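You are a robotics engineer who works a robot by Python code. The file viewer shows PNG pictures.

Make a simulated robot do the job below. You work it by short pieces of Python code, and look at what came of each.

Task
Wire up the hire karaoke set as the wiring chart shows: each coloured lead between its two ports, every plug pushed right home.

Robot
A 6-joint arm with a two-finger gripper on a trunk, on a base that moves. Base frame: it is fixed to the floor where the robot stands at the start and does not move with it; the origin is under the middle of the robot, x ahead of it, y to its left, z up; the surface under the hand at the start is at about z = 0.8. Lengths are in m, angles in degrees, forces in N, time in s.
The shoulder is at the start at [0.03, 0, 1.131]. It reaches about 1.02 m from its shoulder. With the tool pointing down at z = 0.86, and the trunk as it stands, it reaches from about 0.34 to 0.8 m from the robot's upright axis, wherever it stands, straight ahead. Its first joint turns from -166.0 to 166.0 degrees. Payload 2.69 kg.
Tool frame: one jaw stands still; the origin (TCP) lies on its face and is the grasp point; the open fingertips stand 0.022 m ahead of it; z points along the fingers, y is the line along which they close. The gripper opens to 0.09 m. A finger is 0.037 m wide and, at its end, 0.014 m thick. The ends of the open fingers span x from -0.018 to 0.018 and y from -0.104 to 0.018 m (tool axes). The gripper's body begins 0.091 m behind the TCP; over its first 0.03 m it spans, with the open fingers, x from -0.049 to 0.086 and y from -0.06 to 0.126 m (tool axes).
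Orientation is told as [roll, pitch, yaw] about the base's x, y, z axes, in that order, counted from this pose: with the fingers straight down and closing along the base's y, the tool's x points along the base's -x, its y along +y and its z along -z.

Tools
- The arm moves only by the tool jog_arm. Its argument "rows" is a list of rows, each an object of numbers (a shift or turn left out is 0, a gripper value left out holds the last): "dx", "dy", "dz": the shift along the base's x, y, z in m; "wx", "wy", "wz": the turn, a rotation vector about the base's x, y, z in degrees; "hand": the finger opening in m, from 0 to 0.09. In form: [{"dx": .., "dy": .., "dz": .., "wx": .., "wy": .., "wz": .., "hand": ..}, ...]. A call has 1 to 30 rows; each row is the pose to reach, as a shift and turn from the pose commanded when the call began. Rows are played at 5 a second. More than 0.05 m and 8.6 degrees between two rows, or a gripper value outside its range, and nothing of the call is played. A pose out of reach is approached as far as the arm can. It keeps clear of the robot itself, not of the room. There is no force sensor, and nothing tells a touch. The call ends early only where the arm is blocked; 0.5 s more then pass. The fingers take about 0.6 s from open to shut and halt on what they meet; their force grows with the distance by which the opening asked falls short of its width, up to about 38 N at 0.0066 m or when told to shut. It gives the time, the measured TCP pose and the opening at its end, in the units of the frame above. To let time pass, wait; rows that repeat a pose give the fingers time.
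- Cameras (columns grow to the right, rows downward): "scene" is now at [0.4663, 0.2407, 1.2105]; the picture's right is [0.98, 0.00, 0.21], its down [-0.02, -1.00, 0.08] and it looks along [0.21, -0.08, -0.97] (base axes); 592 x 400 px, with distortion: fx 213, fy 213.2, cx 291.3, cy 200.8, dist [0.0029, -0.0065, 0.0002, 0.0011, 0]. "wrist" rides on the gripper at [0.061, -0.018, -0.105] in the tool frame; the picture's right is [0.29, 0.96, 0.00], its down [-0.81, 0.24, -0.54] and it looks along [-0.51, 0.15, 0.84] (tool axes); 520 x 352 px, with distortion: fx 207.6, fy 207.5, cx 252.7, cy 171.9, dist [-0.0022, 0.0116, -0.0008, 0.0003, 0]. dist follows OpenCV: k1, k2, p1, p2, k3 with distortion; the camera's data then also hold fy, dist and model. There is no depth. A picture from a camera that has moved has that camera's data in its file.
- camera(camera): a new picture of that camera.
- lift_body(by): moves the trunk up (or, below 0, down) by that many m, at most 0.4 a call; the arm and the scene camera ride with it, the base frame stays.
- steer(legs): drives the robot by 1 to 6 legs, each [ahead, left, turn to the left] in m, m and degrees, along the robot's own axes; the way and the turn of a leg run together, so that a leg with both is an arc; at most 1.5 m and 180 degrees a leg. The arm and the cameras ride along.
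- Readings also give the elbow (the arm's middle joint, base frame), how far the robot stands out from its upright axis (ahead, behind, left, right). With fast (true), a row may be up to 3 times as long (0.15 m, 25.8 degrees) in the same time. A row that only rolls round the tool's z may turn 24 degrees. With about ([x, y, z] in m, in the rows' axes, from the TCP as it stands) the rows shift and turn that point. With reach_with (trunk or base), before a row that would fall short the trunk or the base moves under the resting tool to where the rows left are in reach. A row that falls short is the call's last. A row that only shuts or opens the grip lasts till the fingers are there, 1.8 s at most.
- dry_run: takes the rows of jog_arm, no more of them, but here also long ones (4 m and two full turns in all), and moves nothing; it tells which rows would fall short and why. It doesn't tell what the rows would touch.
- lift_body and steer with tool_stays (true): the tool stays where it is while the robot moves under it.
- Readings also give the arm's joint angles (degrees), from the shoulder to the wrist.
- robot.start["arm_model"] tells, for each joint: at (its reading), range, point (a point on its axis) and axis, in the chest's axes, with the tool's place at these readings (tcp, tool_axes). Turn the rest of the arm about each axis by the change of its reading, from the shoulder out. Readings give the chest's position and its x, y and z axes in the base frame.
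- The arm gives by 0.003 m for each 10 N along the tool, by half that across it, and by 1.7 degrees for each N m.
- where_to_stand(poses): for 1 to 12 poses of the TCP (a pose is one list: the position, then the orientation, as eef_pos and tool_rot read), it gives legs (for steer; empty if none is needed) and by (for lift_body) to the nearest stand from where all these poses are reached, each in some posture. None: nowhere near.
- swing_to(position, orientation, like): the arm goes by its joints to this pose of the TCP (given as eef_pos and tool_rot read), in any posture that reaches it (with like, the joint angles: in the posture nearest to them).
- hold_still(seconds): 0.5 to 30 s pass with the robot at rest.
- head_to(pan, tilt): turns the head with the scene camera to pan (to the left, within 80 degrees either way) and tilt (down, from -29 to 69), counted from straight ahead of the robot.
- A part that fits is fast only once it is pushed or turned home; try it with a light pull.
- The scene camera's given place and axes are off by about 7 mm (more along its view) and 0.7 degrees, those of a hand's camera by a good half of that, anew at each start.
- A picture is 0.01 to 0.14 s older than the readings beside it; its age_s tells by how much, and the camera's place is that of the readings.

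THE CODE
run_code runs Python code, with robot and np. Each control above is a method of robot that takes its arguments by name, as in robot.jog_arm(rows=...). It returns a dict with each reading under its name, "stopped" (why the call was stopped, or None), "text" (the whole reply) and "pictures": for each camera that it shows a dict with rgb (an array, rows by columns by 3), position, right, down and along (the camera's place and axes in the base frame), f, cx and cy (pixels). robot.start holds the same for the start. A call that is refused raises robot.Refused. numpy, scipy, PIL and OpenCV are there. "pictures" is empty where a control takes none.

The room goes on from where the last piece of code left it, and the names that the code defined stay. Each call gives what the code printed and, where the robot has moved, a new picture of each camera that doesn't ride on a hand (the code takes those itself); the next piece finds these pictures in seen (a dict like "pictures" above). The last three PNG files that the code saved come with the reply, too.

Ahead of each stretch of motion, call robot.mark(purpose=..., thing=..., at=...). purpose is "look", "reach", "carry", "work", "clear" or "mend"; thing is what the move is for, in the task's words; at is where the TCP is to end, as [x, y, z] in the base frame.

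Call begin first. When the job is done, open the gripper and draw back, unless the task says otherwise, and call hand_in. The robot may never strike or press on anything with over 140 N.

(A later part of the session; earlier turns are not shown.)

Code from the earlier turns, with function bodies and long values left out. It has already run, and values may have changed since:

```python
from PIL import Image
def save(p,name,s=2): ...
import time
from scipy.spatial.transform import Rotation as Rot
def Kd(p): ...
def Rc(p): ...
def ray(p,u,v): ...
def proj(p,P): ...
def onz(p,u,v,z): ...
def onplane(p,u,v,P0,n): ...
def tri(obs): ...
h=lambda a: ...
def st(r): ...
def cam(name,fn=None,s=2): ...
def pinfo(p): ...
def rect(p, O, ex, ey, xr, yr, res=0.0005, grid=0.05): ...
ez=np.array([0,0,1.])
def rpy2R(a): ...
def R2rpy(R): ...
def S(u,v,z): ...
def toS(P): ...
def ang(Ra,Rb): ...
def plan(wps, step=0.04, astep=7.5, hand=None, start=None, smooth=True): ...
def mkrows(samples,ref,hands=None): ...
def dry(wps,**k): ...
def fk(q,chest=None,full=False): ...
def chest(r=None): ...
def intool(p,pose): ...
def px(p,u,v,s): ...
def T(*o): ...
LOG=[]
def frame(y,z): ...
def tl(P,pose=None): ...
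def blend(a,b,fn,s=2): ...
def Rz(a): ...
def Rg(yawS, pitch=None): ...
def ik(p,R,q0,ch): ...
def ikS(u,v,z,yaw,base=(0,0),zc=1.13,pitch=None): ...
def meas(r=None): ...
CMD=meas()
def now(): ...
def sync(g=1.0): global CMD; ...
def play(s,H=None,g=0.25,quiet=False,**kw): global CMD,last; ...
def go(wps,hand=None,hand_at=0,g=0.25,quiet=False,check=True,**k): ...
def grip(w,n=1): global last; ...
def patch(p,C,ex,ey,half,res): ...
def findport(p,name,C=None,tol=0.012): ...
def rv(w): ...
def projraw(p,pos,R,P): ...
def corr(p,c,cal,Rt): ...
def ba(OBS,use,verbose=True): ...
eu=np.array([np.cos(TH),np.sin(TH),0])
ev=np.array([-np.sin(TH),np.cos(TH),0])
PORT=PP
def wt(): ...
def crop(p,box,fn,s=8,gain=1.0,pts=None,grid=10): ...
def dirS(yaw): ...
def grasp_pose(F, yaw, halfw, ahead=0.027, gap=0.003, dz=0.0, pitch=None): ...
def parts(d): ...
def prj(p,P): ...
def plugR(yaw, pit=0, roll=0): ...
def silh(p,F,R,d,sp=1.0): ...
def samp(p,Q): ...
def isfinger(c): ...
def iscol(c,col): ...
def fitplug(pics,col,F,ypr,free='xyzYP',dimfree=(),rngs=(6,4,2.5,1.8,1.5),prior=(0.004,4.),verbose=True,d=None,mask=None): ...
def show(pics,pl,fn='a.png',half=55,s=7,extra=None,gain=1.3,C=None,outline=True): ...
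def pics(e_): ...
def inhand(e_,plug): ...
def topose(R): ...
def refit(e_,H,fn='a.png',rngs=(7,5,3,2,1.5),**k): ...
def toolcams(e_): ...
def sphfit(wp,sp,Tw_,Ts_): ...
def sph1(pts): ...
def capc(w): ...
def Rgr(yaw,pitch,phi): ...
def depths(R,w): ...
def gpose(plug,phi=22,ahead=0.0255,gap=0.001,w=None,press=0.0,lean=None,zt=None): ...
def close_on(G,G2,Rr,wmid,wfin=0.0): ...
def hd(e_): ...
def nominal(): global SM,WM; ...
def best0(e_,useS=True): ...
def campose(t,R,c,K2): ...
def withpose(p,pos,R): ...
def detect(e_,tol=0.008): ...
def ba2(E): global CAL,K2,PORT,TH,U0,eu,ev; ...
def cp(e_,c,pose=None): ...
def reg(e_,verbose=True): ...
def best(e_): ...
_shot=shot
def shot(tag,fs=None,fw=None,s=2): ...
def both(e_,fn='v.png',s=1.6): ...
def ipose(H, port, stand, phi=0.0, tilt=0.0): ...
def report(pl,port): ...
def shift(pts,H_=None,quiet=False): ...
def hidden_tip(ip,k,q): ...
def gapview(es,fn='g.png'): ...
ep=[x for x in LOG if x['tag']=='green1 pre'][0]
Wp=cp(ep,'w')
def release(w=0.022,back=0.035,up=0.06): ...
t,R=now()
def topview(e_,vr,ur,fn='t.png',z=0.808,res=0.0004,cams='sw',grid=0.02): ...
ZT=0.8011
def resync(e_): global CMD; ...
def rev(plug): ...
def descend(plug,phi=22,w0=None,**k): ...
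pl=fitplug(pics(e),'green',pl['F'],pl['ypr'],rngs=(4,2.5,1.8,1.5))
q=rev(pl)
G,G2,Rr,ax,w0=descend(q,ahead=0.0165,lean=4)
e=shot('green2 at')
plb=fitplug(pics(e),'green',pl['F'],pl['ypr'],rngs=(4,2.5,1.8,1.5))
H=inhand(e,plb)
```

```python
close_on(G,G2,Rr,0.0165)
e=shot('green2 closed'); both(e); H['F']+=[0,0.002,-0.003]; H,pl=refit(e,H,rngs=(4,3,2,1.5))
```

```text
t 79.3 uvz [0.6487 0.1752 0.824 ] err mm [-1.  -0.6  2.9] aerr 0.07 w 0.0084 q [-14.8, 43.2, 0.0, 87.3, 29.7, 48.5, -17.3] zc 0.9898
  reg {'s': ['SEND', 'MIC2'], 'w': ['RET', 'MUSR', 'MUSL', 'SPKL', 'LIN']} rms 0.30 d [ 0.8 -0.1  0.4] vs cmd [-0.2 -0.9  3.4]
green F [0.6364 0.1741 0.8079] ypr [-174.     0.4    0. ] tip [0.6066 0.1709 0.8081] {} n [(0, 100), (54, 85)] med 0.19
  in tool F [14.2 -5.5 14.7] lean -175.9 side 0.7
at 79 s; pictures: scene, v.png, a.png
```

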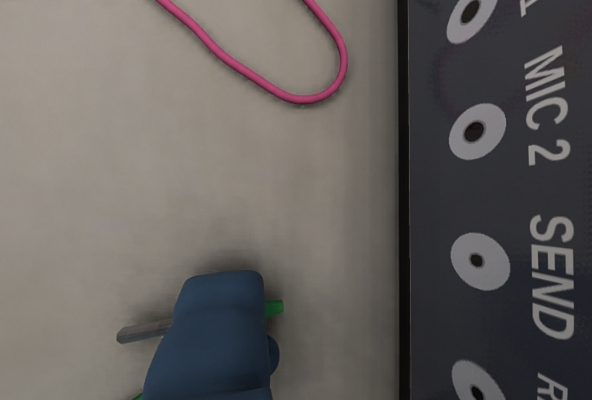

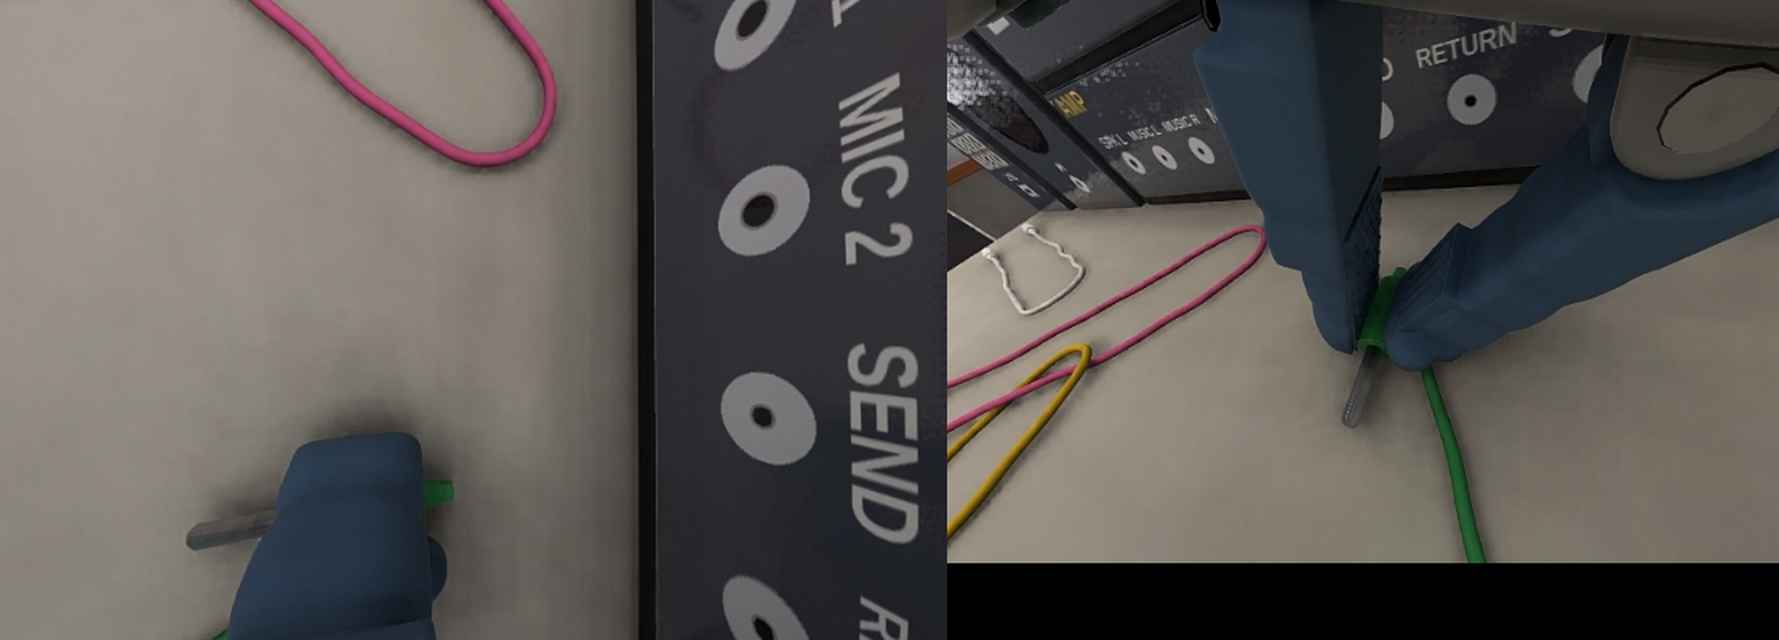

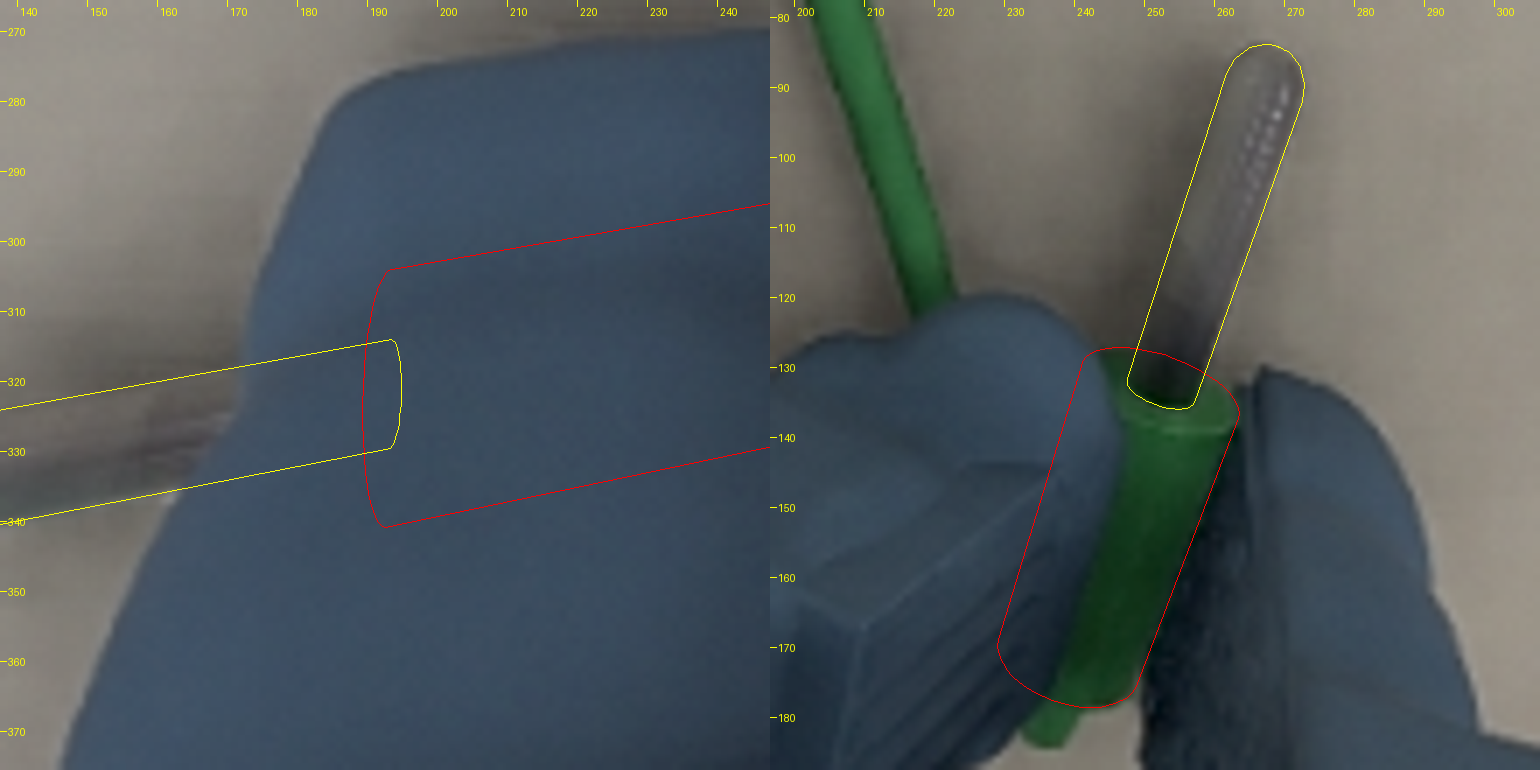

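```python
shift([(0,0,0),(0,0.5,-1.5),(0,0.5,-3),(0,0.5,-3)],[0.016,0.016,0.016,0.0])
e=shot('green2 closed'); H['F']+=[0,0.001,-0.002]; H,pl=refit(e,H,rngs=(4,3,2,1.5))
```

```text
t 80.7 uvz [0.649  0.1758 0.8235] err mm [-0.8 -0.5  5.4] aerr 0.42 w 0.0099 q [-14.8, 43.2, 0.0, 87.6, 30.3, 48.0, -17.9] zc 0.9898
  reg {'s': ['SEND', 'MIC2'], 'w': ['RET', 'MUSR', 'MUSL', 'SPKL', 'LIN']} rms 0.32 d [ 0.8 -0.1  0.6] vs cmd [-0.1 -0.5  5.6]
green F [0.6364 0.1748 0.8079] ypr [-175.5   -0.2    0. ] tip [0.6065 0.1724 0.8078] {} n [(0, 107), (57, 81)] med 0.18
  in tool F [14.4 -5.5 13.8] lean -176.7 side 1.8
at 81 s; pictures: scene, a.png
```

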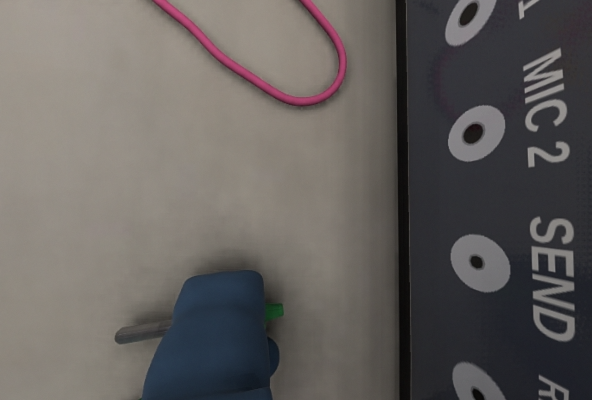

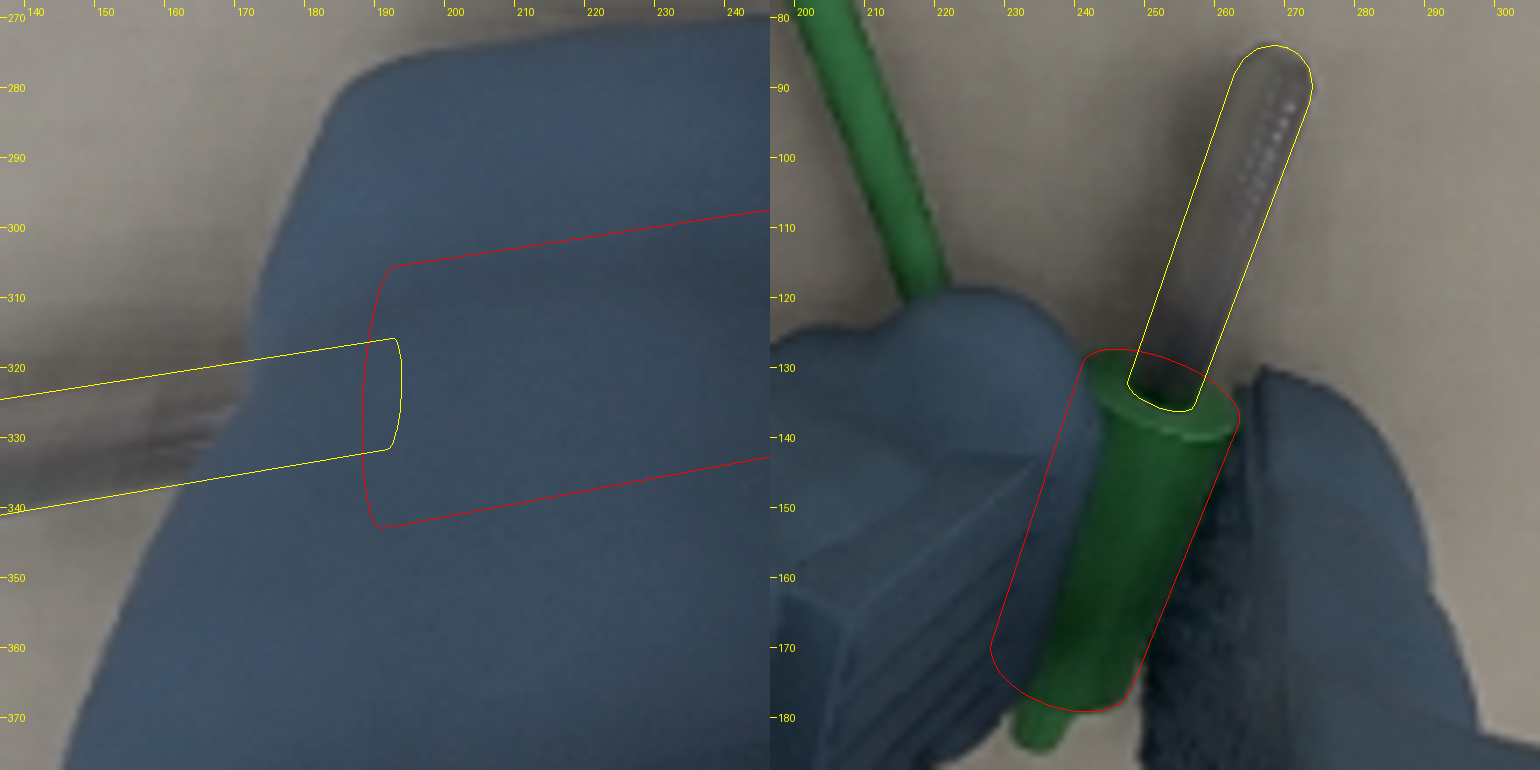

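```python
t,R=now(); tb,Rb=best(e)
def turned(a,u,v,z): return (S(u,v,z),Rz(a)@R)
zp=tb[2]+0.002
robot.mark(purpose='carry',thing='green lead, free plug turned round',at=S(0.575,0.15,zp).tolist())
go([(t+S(0,0,0.025),R),turned(-45,0.61,0.175,zp+0.03),turned(-100,0.585,0.16,zp+0.03),turned(-140,0.575,0.15,zp+0.012),turned(-140,0.575,0.15,zp)],step=0.02,astep=8,g=0)
e=shot('green2 turned'); both(e); H,pl=refit(e,H,rngs=(4,3,2,1.5))
```

```text
Traceback (most recent call last):
  File "code52", line 6, in <module>
    go([(t+S(0,0,0.025),R),turned(-45,0.61,0.175,zp+0.03),turned(-100,0.585,0.16,zp+0.03),turned(-140,0.575,0.15,zp+0.012),turned(-140,0.575,0.15,zp)],step=0.02,astep=8,g=0)
    ~~^^^^^^^^^^^^^^^^^^^^^^^^^^^^^^^^^^^^^^^^^^^^^^^^^^^^^^^^^^^^^^^^^^^^^^^^^^^^^^^^^^^^^^^^^^^^^^^^^^^^^^^^^^^^^^^^^^^^^^^^^^^^^^^^^^^^^^^^^^^^^^^^^^^^^^^^^^^^^^^^^^^^^^^
  File "code21", line 25, in go
    if 'would fall short' in tx: raise RuntimeError(tx)
                                 ^^^^^^^^^^^^^^^^^^^^^^
RuntimeError: would fall short: row 19, 20, 21 (row 19: joint 6 at its end (1 is at the shoulder); short by 0.006 m and 7.0 degrees; another posture of the arm reaches the last pose; with reach_with the robot looks for a place from which the rows are in reach)
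at 81 s; pictures: scene
```

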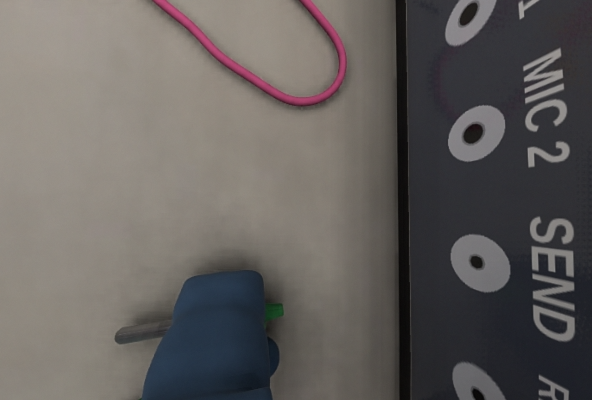

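```python
go([(t+S(0,0,0.025),R),turned(-40,0.61,0.175,zp+0.03),turned(-90,0.585,0.16,zp+0.03),turned(-122,0.575,0.15,zp+0.012),turned(-122,0.575,0.15,zp)],step=0.02,astep=8,g=0)
e=shot('green2 turned'); both(e); H,pl=refit(e,H,rngs=(4,3,2,1.5))
```

```text
t 84.8 uvz [0.5753 0.1504 0.8294] err mm [0.3 0.4 3.7] aerr 0.86 w 0.0094 q [-30.4, 31.6, 0.0, 109.4, -37.5, 33.2, 170.3] zc 0.9902
  reg {'s': [], 'w': ['SPKR']} rms 0.00 d [0.1 0.  0.3] vs cmd [-0.   0.1  2.9]
green F [0.5808 0.1619 0.8129] ypr [64.8  0.8  0. ] tip [0.5935 0.189  0.8133] {} n [(3, 88), (55, 87)] med 0.19
  in tool F [14.2 -5.6 13.6] lean -174.7 side 0.6
at 85 s; pictures: scene, v.png, a.png
```

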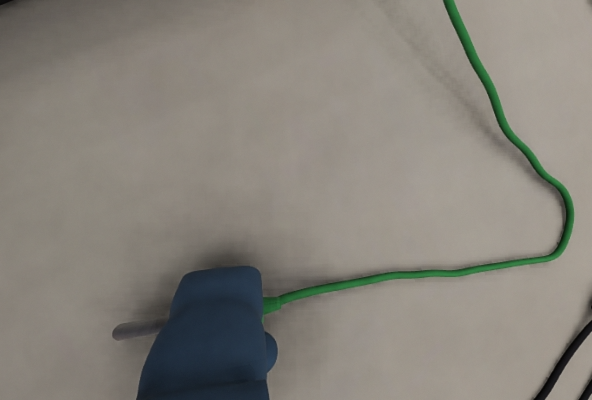

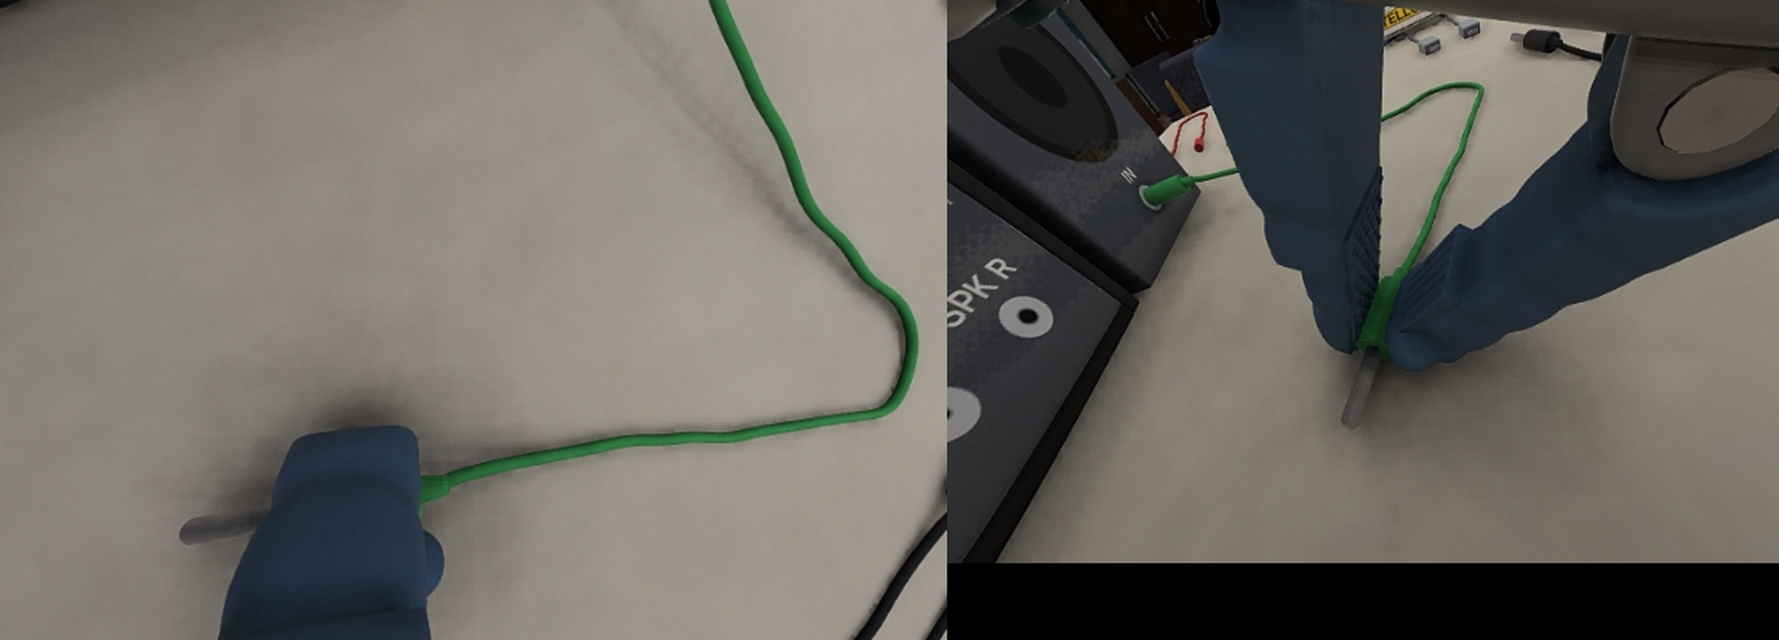

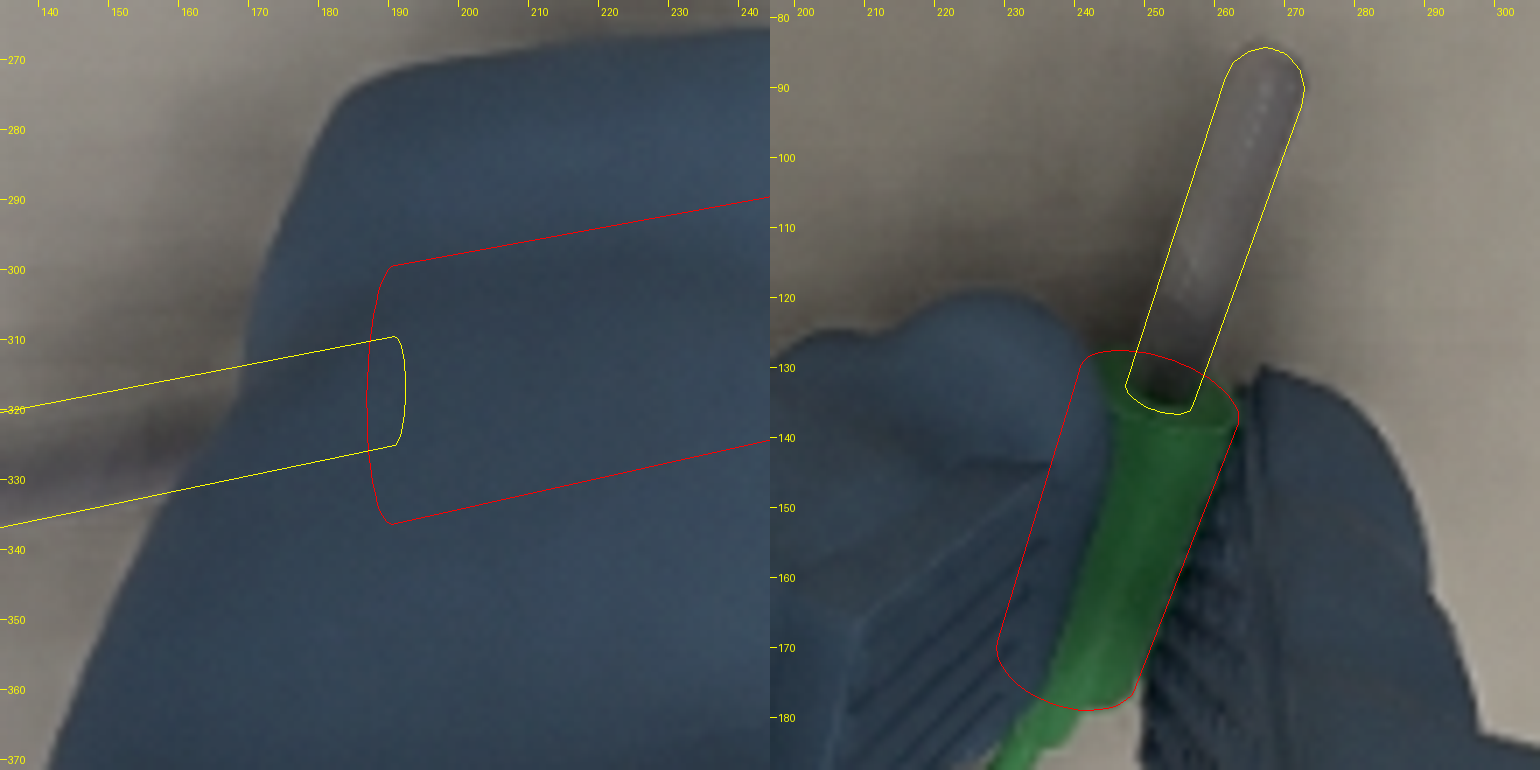

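```python
def shot(tag,fs=None,fw=None,s=2,settle=0.0,verbose=True):
    if settle: time.sleep(settle)
    ra=robot.camera(camera='scene'); rb=robot.camera(camera='wrist'); a=ra['pictures']['scene']; b=rb['pictures']['wrist']
    if fs: save(a,fs,s)
    if fw: save(b,fw,s)
    e_=dict(tag=tag,s=a,w=b,pose=meas(rb),cmd=now(),width=rb['width'],head=rb['head pan, tilt'],q=rb['joint angles'],base=rb['robot x, y, heading'],chest=chest(rb),clock=(ra['clock'],rb['clock']))
    LOG.append(e_); reg(e_,verbose); return e_
def nudge(e_,g=0.5):
    global CMD
    p,R=best(e_); w=Rot.from_matrix(R@CMD[1].T).as_rotvec(); CMD=(CMD[0]+g*(p-CMD[0]),rv(w*g)@CMD[1])
nudge(e,0.8)
shift([(0,0,-2),(0,0,-3.5)],quiet=True)
robot.mark(purpose='reach',thing='green lead, second plug',at=S(0.565,0.14,0.825).tolist())
pl['F'][2]=ZT+0.0073; pl['ypr']=np.array([64.8,0,0]); G,G2,Rr,ax,w0=descend(pl)
t,R=now()
play([(t,R),(t+S(0,0,0.003),R),(t+S(0,0,0.008)+R[:,1]*0.001,R)],[w0]*3,g=0,quiet=True)
wps=[(t-R[:,2]*0.035,R),(S(0.575,0.14,0.89),Rgr(-60,8,12)),(S(0.575,0.14,0.89),Rgr(0,12,14)),(G+ax*0.05,Rr),(G+ax*0.03,Rr)]
go(wps,step=0.025,astep=8.3,g=0)
e=shot('green2 hover',settle=0.5); print(e['clock']); both(e)
pl=fitplug(pics(e),'green',pl['F'],pl['ypr'],rngs=(9,6,4,2.5,1.8,1.5)); show(pics(e),pl)
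```

```text
t 92.2 uvz [0.5781 0.1345 0.8567] err mm [-0.8 -0.1  0.4] aerr 0.60 w 0.0212 q [-10.0, 38.7, 0.0, 92.1, 29.5, 63.5, -74.4] zc 0.9913
Traceback (most recent call last):
  File "code54", line 20, in <module>
    e=shot('green2 hover',settle=0.5); print(e['clock']); both(e)
  File "code54", line 7, in shot
    e_=dict(tag=tag,s=a,w=b,pose=meas(rb),cmd=now(),width=rb['width'],head=rb['head pan, tilt'],q=rb['joint angles'],base=rb['robot x, y, heading'],chest=chest(rb),clock=(ra['clock'],rb['clock']))
                                 ~~~~^^^^
  File "code21", line 4, in meas
    r=r or last; return np.array(r['eef_pos'],float), rpy2R(r['tool_rot'])
                                 ~^^^^^^^^^^^
KeyError: 'eef_pos'
at 92 s; pictures: scene
```

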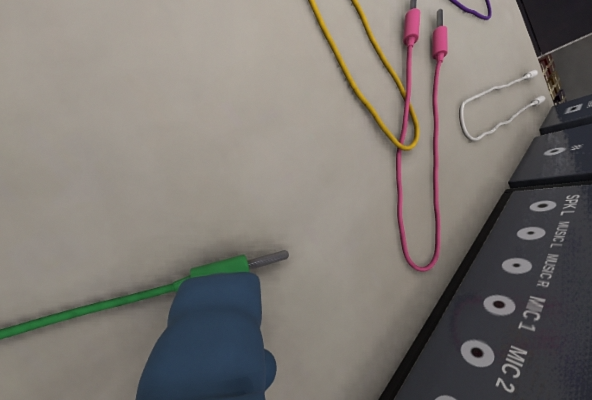

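```python
rb=robot.camera(camera='wrist'); print({k:v for k,v in rb.items() if k!='pictures'})
def shot(tag,fs=None,fw=None,s=2,settle=0.0,verbose=True):
    if settle: time.sleep(settle)
    e_=_shot(tag,fs,fw,s); reg(e_,verbose); return e_
e=shot('green2 hover'); both(e)
pl=fitplug(pics(e),'green',pl['F'],pl['ypr'],rngs=(9,6,4,2.5,1.8,1.5)); show(pics(e),pl)
```

```text
{'stopped': None, 'text': 'taken', 'taken': ''}
  reg {'s': ['MIC2', 'MIC1', 'MUSR', 'MUSL', 'SPKL', 'LIN', 'LINK'], 'w': ['MIC2', 'MIC1', 'MUSR', 'MUSL']} rms 0.21 d [ 0.3  0.  -0.6] vs cmd [-0.1 -0.2 -0.8]
green F [0.5787 0.1627 0.8082] ypr [63.8  0.1  0. ] tip [0.5919 0.1896 0.8082] {} n [(66, 89), (79, 32)] med 0.15
at 92 s; pictures: v.png, a.png
```

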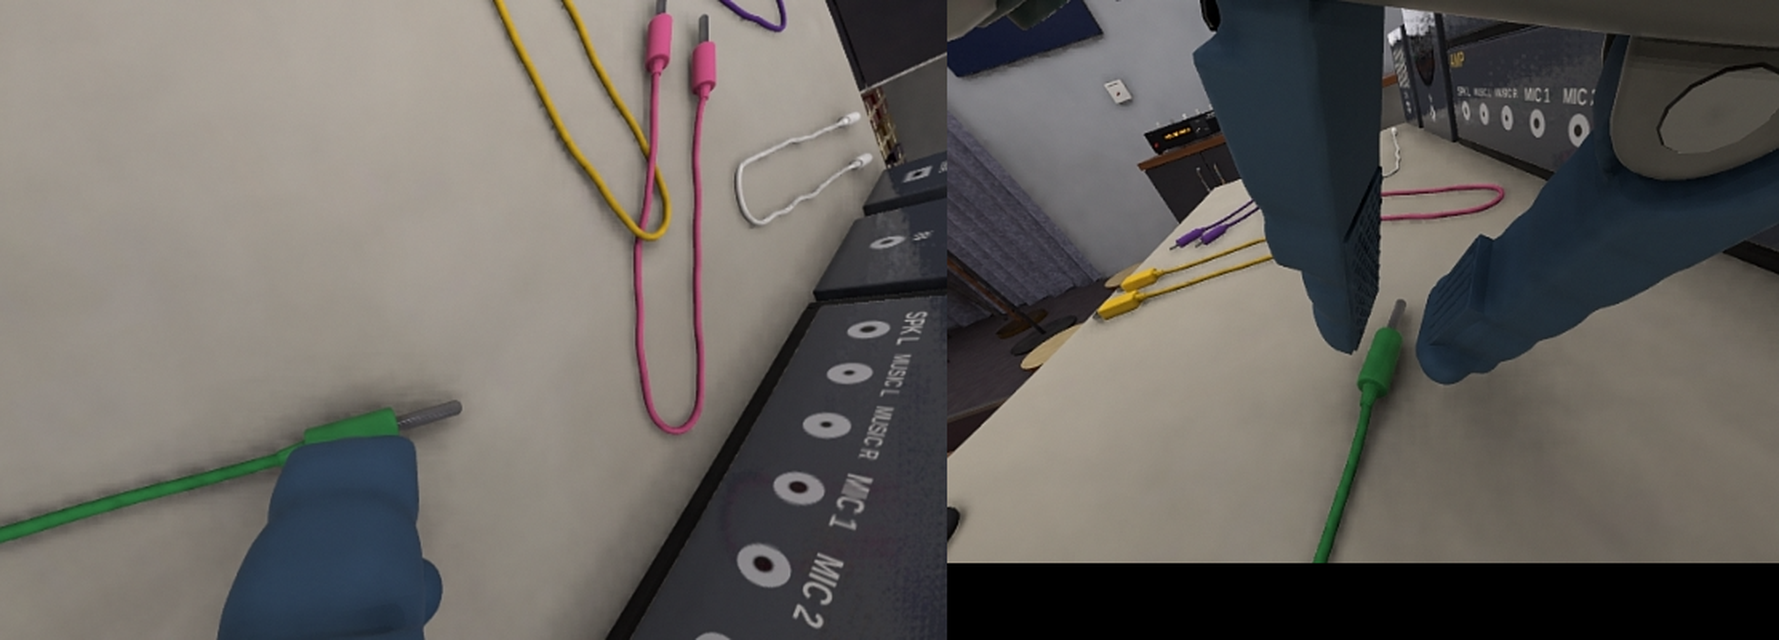

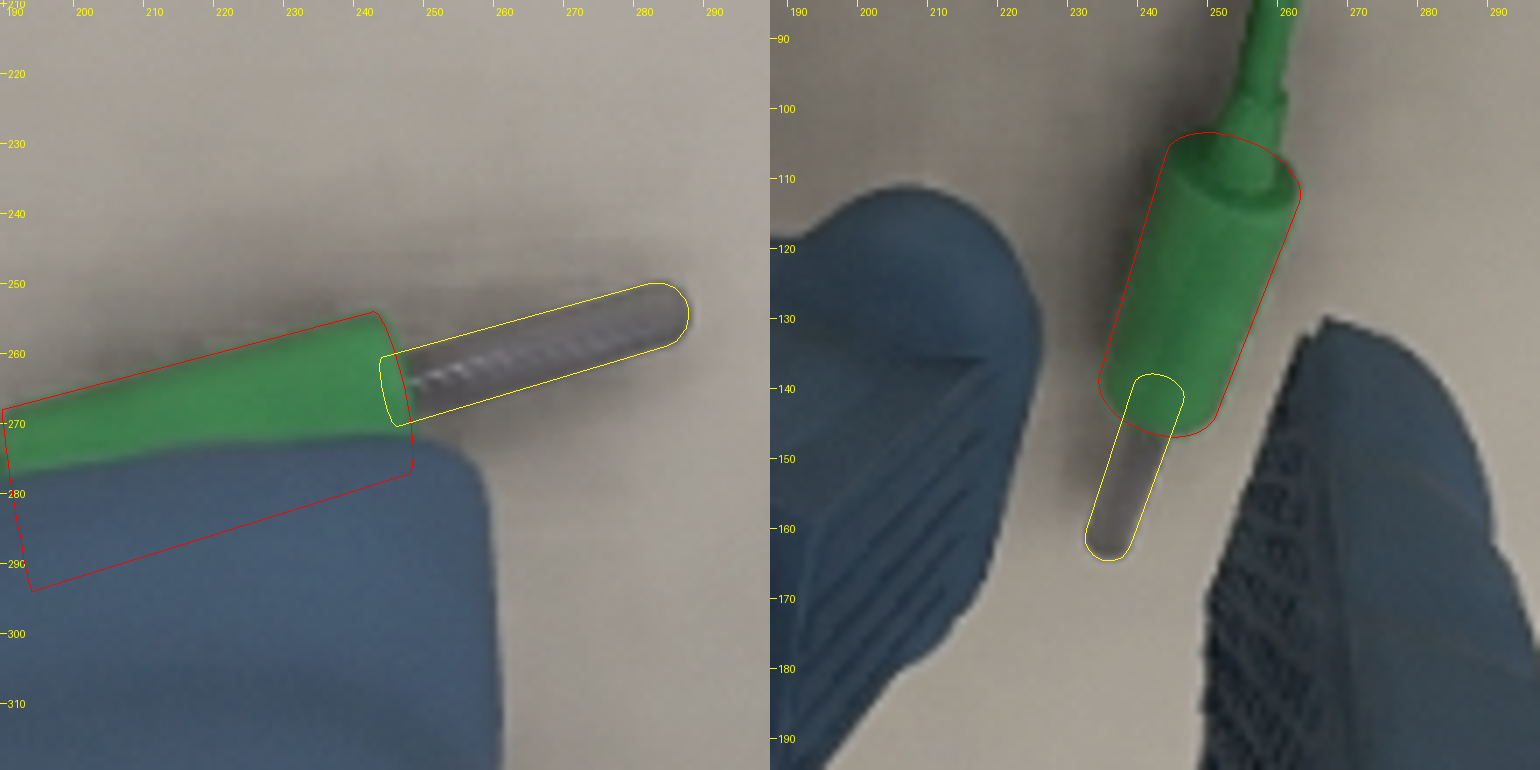

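```python
PITCH=16.
def grab(e_,plug,phi=22,w0=None,wmid=None,**k):
    nudge(e_,0.6); r=plug['d']['r']; G,G2,Rr,ax,w0=descend(plug,phi,w0,**k); wmid=wmid or 2*r+0.002
    s=plan([(G,Rr)],step=0.012); d=G2-G
    s+=[(G+d*0.3,Rr),(G+d*0.7,Rr),(G2,Rr),(G2,Rr)]
    play(s,[w0]*(len(s)-4)+[wmid]*3+[0.0],g=0)
    Hh=dict(F=Rr.T@(plug['F']-G2)+[0,0.0005,0.001],R=Rr.T@plug['R'],col=plug['col'])
    e2_=shot(plug['col']+' closed'); Hh,pl_=refit(e2_,Hh,rngs=(5,4,3,2,1.5)); print('  rear',((Hh['F']-Hh['R'][:,0]*plug['d']['L'])*1000).round(1))
    return e2_,Hh,pl_
e,H,pl=grab(e,pl)
```

```text
t 94.3 uvz [0.5675 0.1391 0.8246] err mm [ 0.5 -1.   0.8] aerr 0.22 w 0.0088 q [-11.1, 40.0, 0.0, 95.1, 29.5, 59.2, -74.9] zc 0.9913
  reg {'s': ['MIC1'], 'w': ['MIC1', 'MUSR', 'MUSL', 'SPKL']} rms 0.11 d [-0.3  0.1  0.2] vs cmd [-0.7 -1.   1.4]
green F [0.5782 0.1631 0.8081] ypr [61.9 -0.1  0. ] tip [0.5923 0.1896 0.808 ] {} n [(31, 80), (45, 33)] med 0.16
  in tool F [-21.4  -6.5  22.7] lean 15.5 side -1.9
  rear [ 8.4 -5.5 14.4]
at 94 s; pictures: scene, a.png
```

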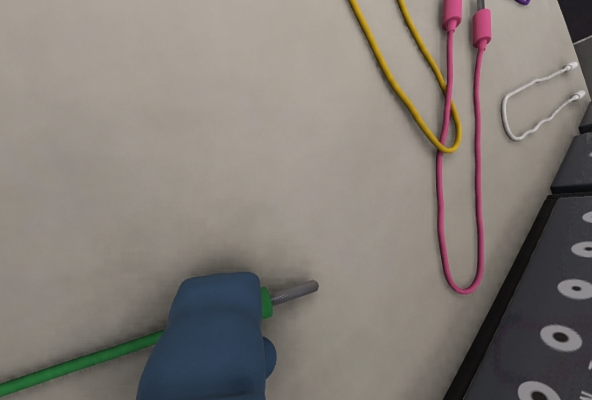

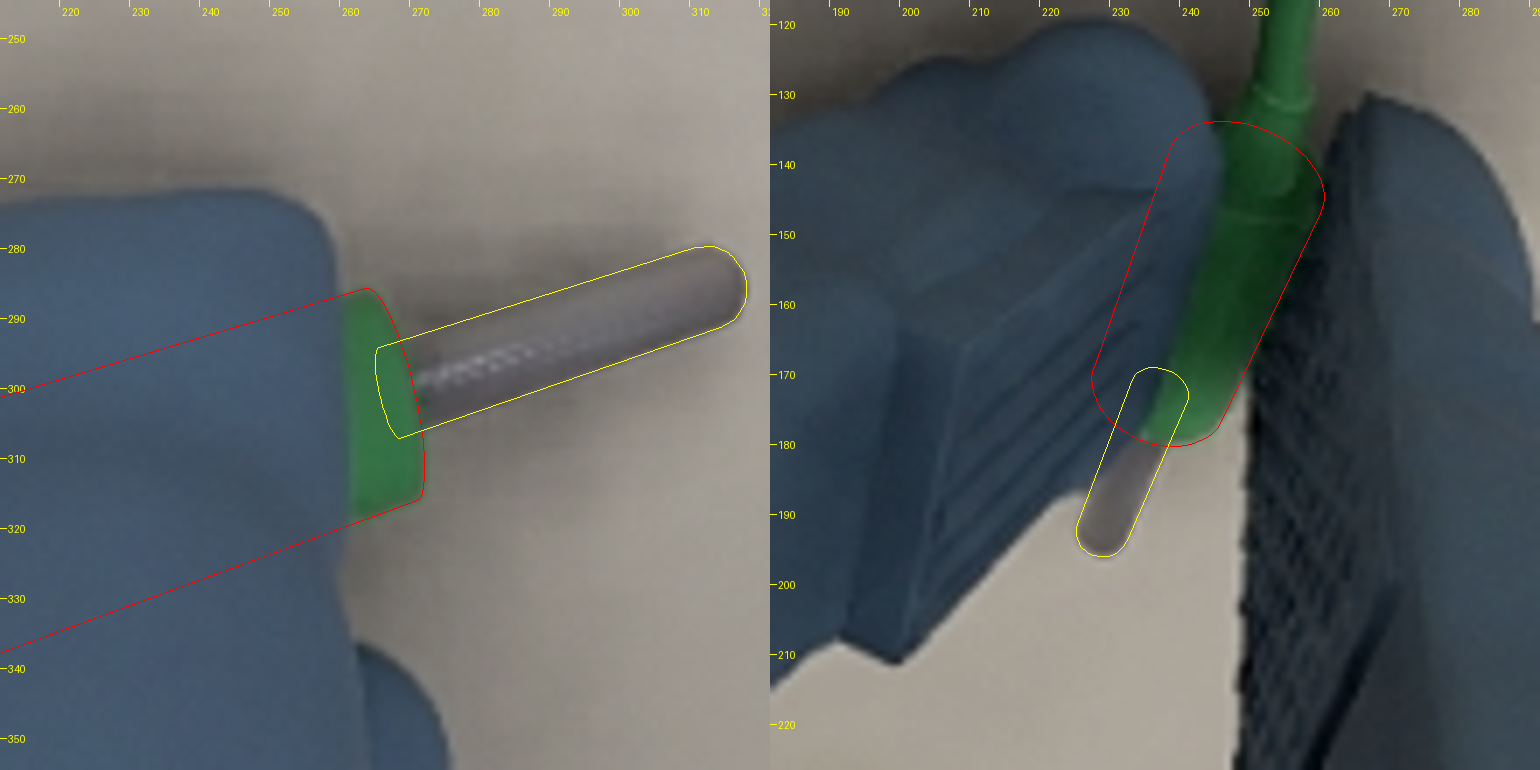

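```python
def approach(H,port,via=(),stand=0.012,phi=0.0,lift=0.03,step=0.03):
    P,R=ipose(H,port,stand,phi); t,R_=now()
    robot.mark(purpose='carry',thing=H['col']+' lead to '+LABEL[port],at=P.tolist())
    wps=([(t+S(0,0,lift),R_)] if lift else [])+[(v[0],R if v[1] is None else v[1]) for v in via]+[(P-eu*0.025+S(0,0,0.004),R),(P,R)]
    go(wps,step=step,g=0)
    e_=shot(H['col']+' pre '+port,settle=0.4); both(e_); Hn,pl_=refit(e_,H); report(pl_,port); return e_,Hn,pl_
LABEL=dict(SPKR='AMP SPK R',RET='AMP RETURN',SEND='AMP SEND',MIC2='AMP MIC 2',MIC1='AMP MIC 1',MUSR='AMP MUSIC R',MUSL='AMP MUSIC L',SPKL='AMP SPK L',RIN='RIGHT IN',LIN='LEFT IN',EOUT='ECHO OUT',EIN='ECHO IN',OUTR='PLAYER OUT R',OUTL='PLAYER OUT L',PVID='PLAYER VIDEO',PPAD='PLAYER PAD',MICB='MICS B',MICA='MICS A',SVID='SCREEN VIDEO',LINK='PAD LINK')
e,H,pl=approach(H,'SPKR',via=[(S(0.61,0.125,0.875),Rgr(20,16,6))])
```

```text
t 97.4 uvz [0.6742 0.1128 0.8634] err mm [-1.2 -0.1 -0.9] aerr 0.29 w 0.0082 q [-17.8, 35.9, 0.0, 92.3, -4.5, 36.4, 12.4] zc 0.9913
  reg {'s': ['SPKR', 'RET', 'SEND'], 'w': ['SPKR', 'MIC2', 'MIC1', 'MUSR', 'MUSL']} rms 0.26 d [ 0.9  0.5 -0.2] vs cmd [-0.8 -0.3 -1. ]
green F [0.7007 0.1069 0.8475] ypr [0.2 0.2 0. ] tip [0.7307 0.107  0.8476] {} n [(31, 90), (46, 31)] med 0.15
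  in tool F [-20.7  -6.4  22.2] lean 15.3 side -1.8
  tip-port [-13.6  -0.2  -0.6]  face-port [-43.6  -0.3  -0.7] ypr [0.2 0.2 0. ]
at 97 s; pictures: scene, v.png, a.png
```

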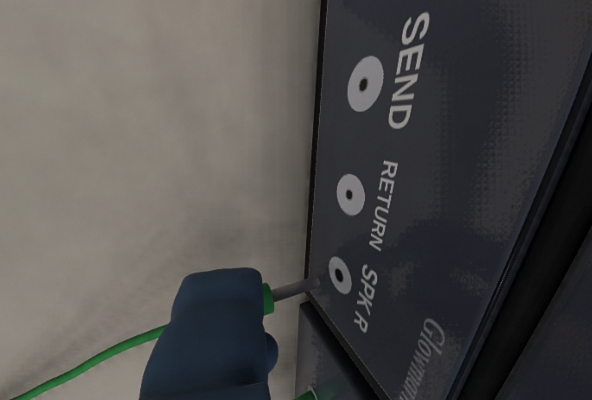

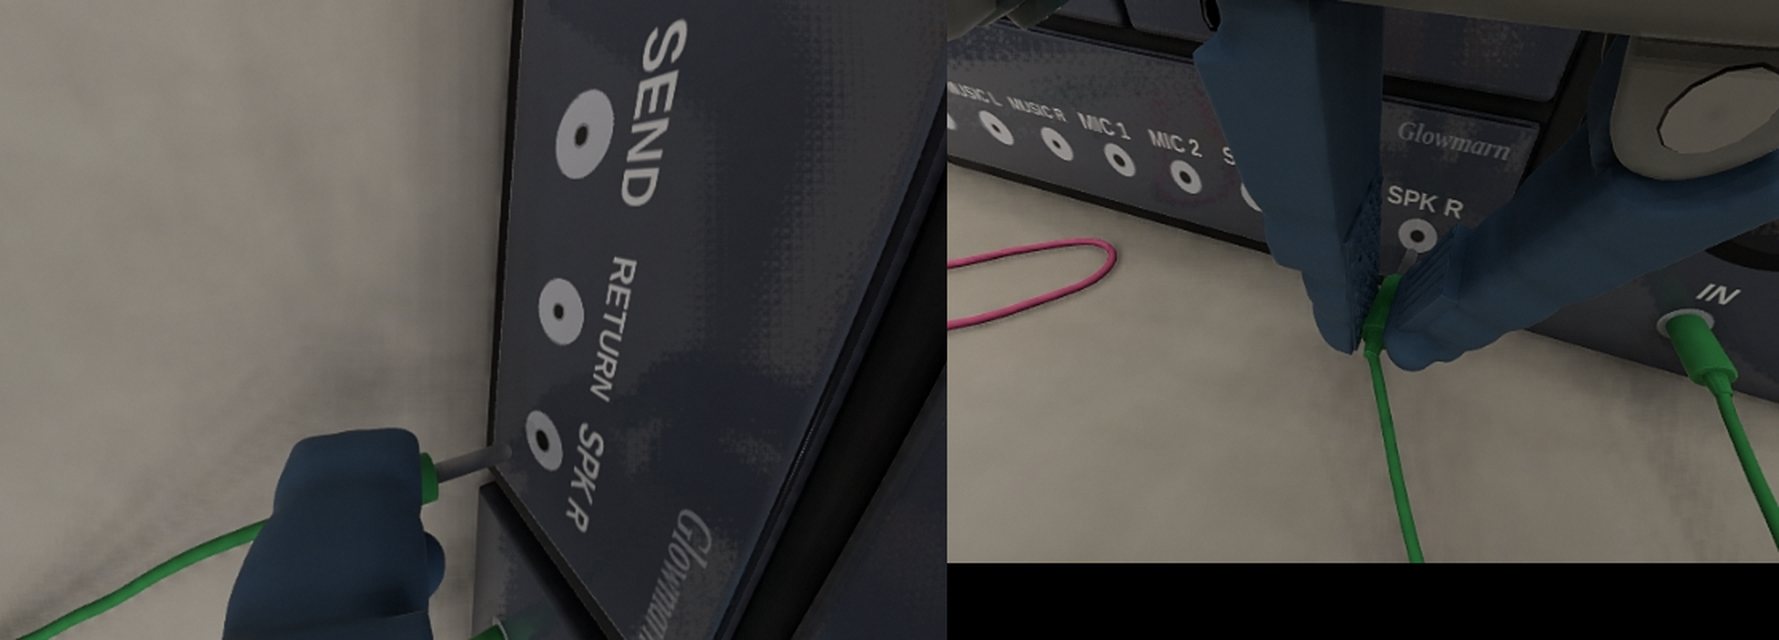

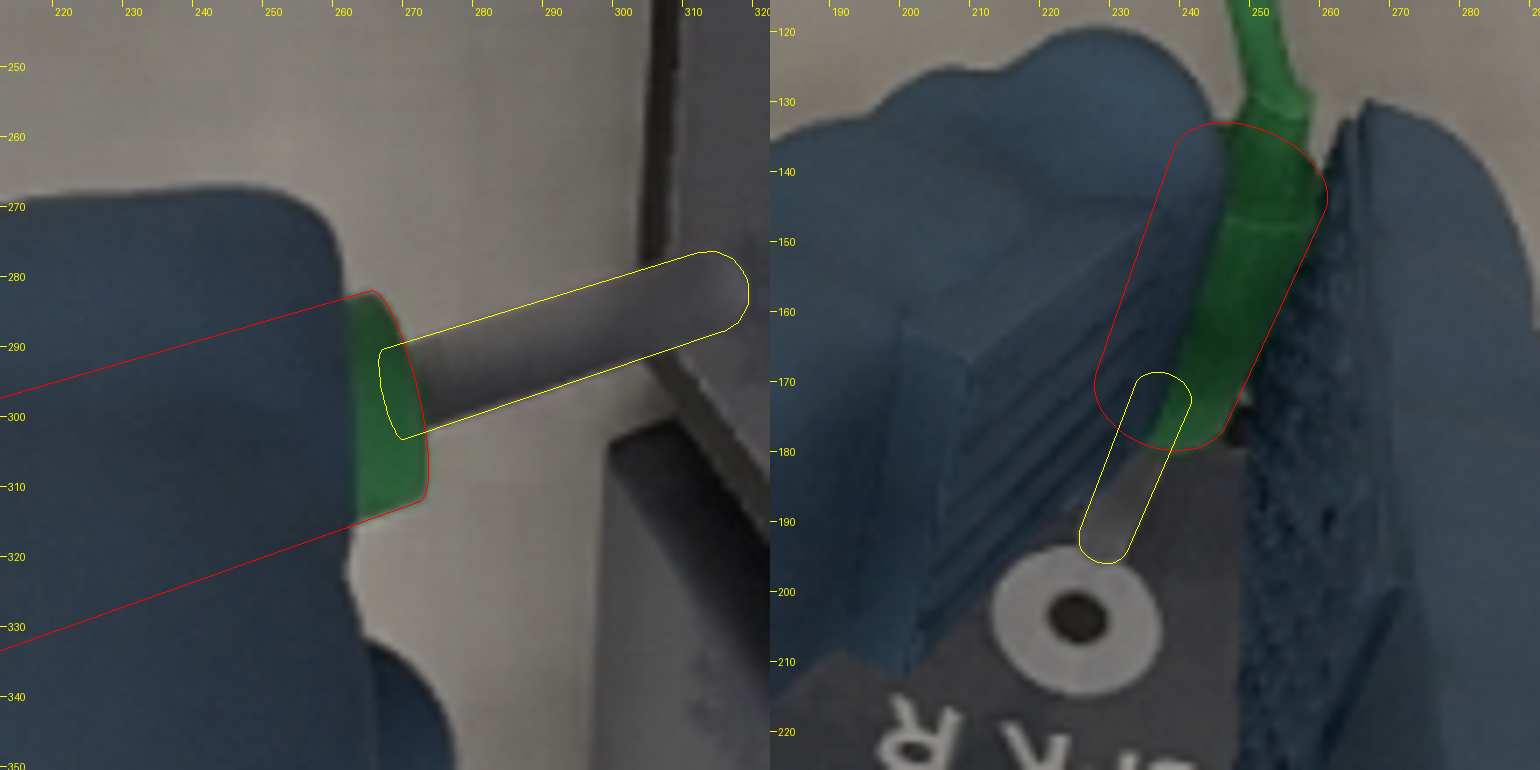

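```python
def insert(H,pl,port,over=3.5,rate=6.,upto=None):
    d=(toS(pl['tip'])-toS(PORT[port]))*1000; Tm=pl['d']['T']*1000; tot=-d[0]+(Tm+over if upto is None else upto)
    robot.mark(purpose='work',thing=H['col']+' plug into '+LABEL[port],at=ipose(H,port,-pl['d']['T'])[0].tolist())
    xs=[]; x=0
    while x<tot-1e-6:
        dep=x+d[0]; stp=4 if x==0 else (3.5 if -5<dep<3 else (3 if dep>Tm-7 else rate)); x=min(tot,x+stp); xs.append(x)
    f=lambda x:min(1,x/max(3.,-d[0]-5))
    shift([(x,-d[1]*f(x),-d[2]*f(x)) for x in xs])
    e_=shot(H['col']+' in '+port); Hn,pl_=refit(e_,H,rngs=(3,2,1.5),mask=hidden_tip,prior=(0.003,1.)); report(pl_,port); both(e_); return e_,Hn,pl_
e,Hn,pl=insert(H,pl,'SPKR')
```

```text
t 99.8 uvz [0.7211 0.1131 0.8649] err mm [-1.4  0.   0. ] aerr 0.26 w 0.0004 q [-17.1, 41.7, 0.0, 81.2, -3.7, 41.8, 10.9] zc 0.9897
  reg {'s': ['RET', 'SEND'], 'w': ['SEND', 'MIC2', 'MIC1', 'MUSR']} rms 0.24 d [-0.2  0.4 -0.4] vs cmd [-1.5  1.  -0.4]
few edges 0
Traceback (most recent call last):
  File "code58", line 11, in <module>
    e,Hn,pl=insert(H,pl,'SPKR')
            ~~~~~~^^^^^^^^^^^^^
  File "code58", line 10, in insert
    e_=shot(H['col']+' in '+port); Hn,pl_=refit(e_,H,rngs=(3,2,1.5),mask=hidden_tip,prior=(0.003,1.)); report(pl_,port); both(e_); return e_,Hn,pl_
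                                          ~~~~~^^^^^^^^^^^^^^^^^^^^^^^^^^^^^^^^^^^^^^^^^^^^^^^^^^^^^^
  File "code32", line 9, in refit
    pl=fitplug(PP_,H['col'],t+R@H['F'],ypr,free='xyzYPR' if box else 'xyzYP',rngs=rngs,**k)
  File "code30", line 70, in fitplug
    Fx,yx,dx=unpack(x); r=s.fun[:len(M)]
                          ^
UnboundLocalError: cannot access local variable 's' where it is not associated with a value
at 100 s; pictures: scene
```

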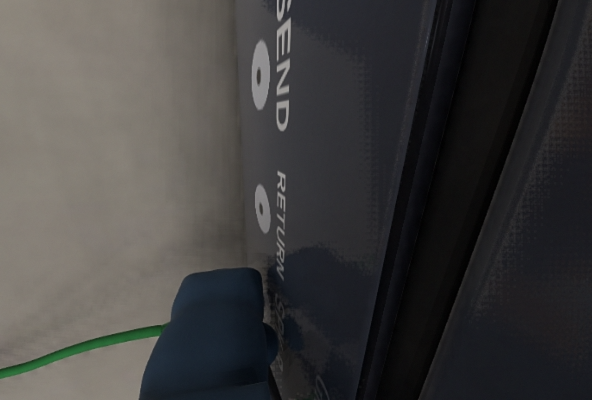

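```python
e=LOG[-1]; both(e); crop(e['w'],(180,80,320,230),'a.png',7,1.9)
```

```text
at 100 s; pictures: v.png, a.png
```

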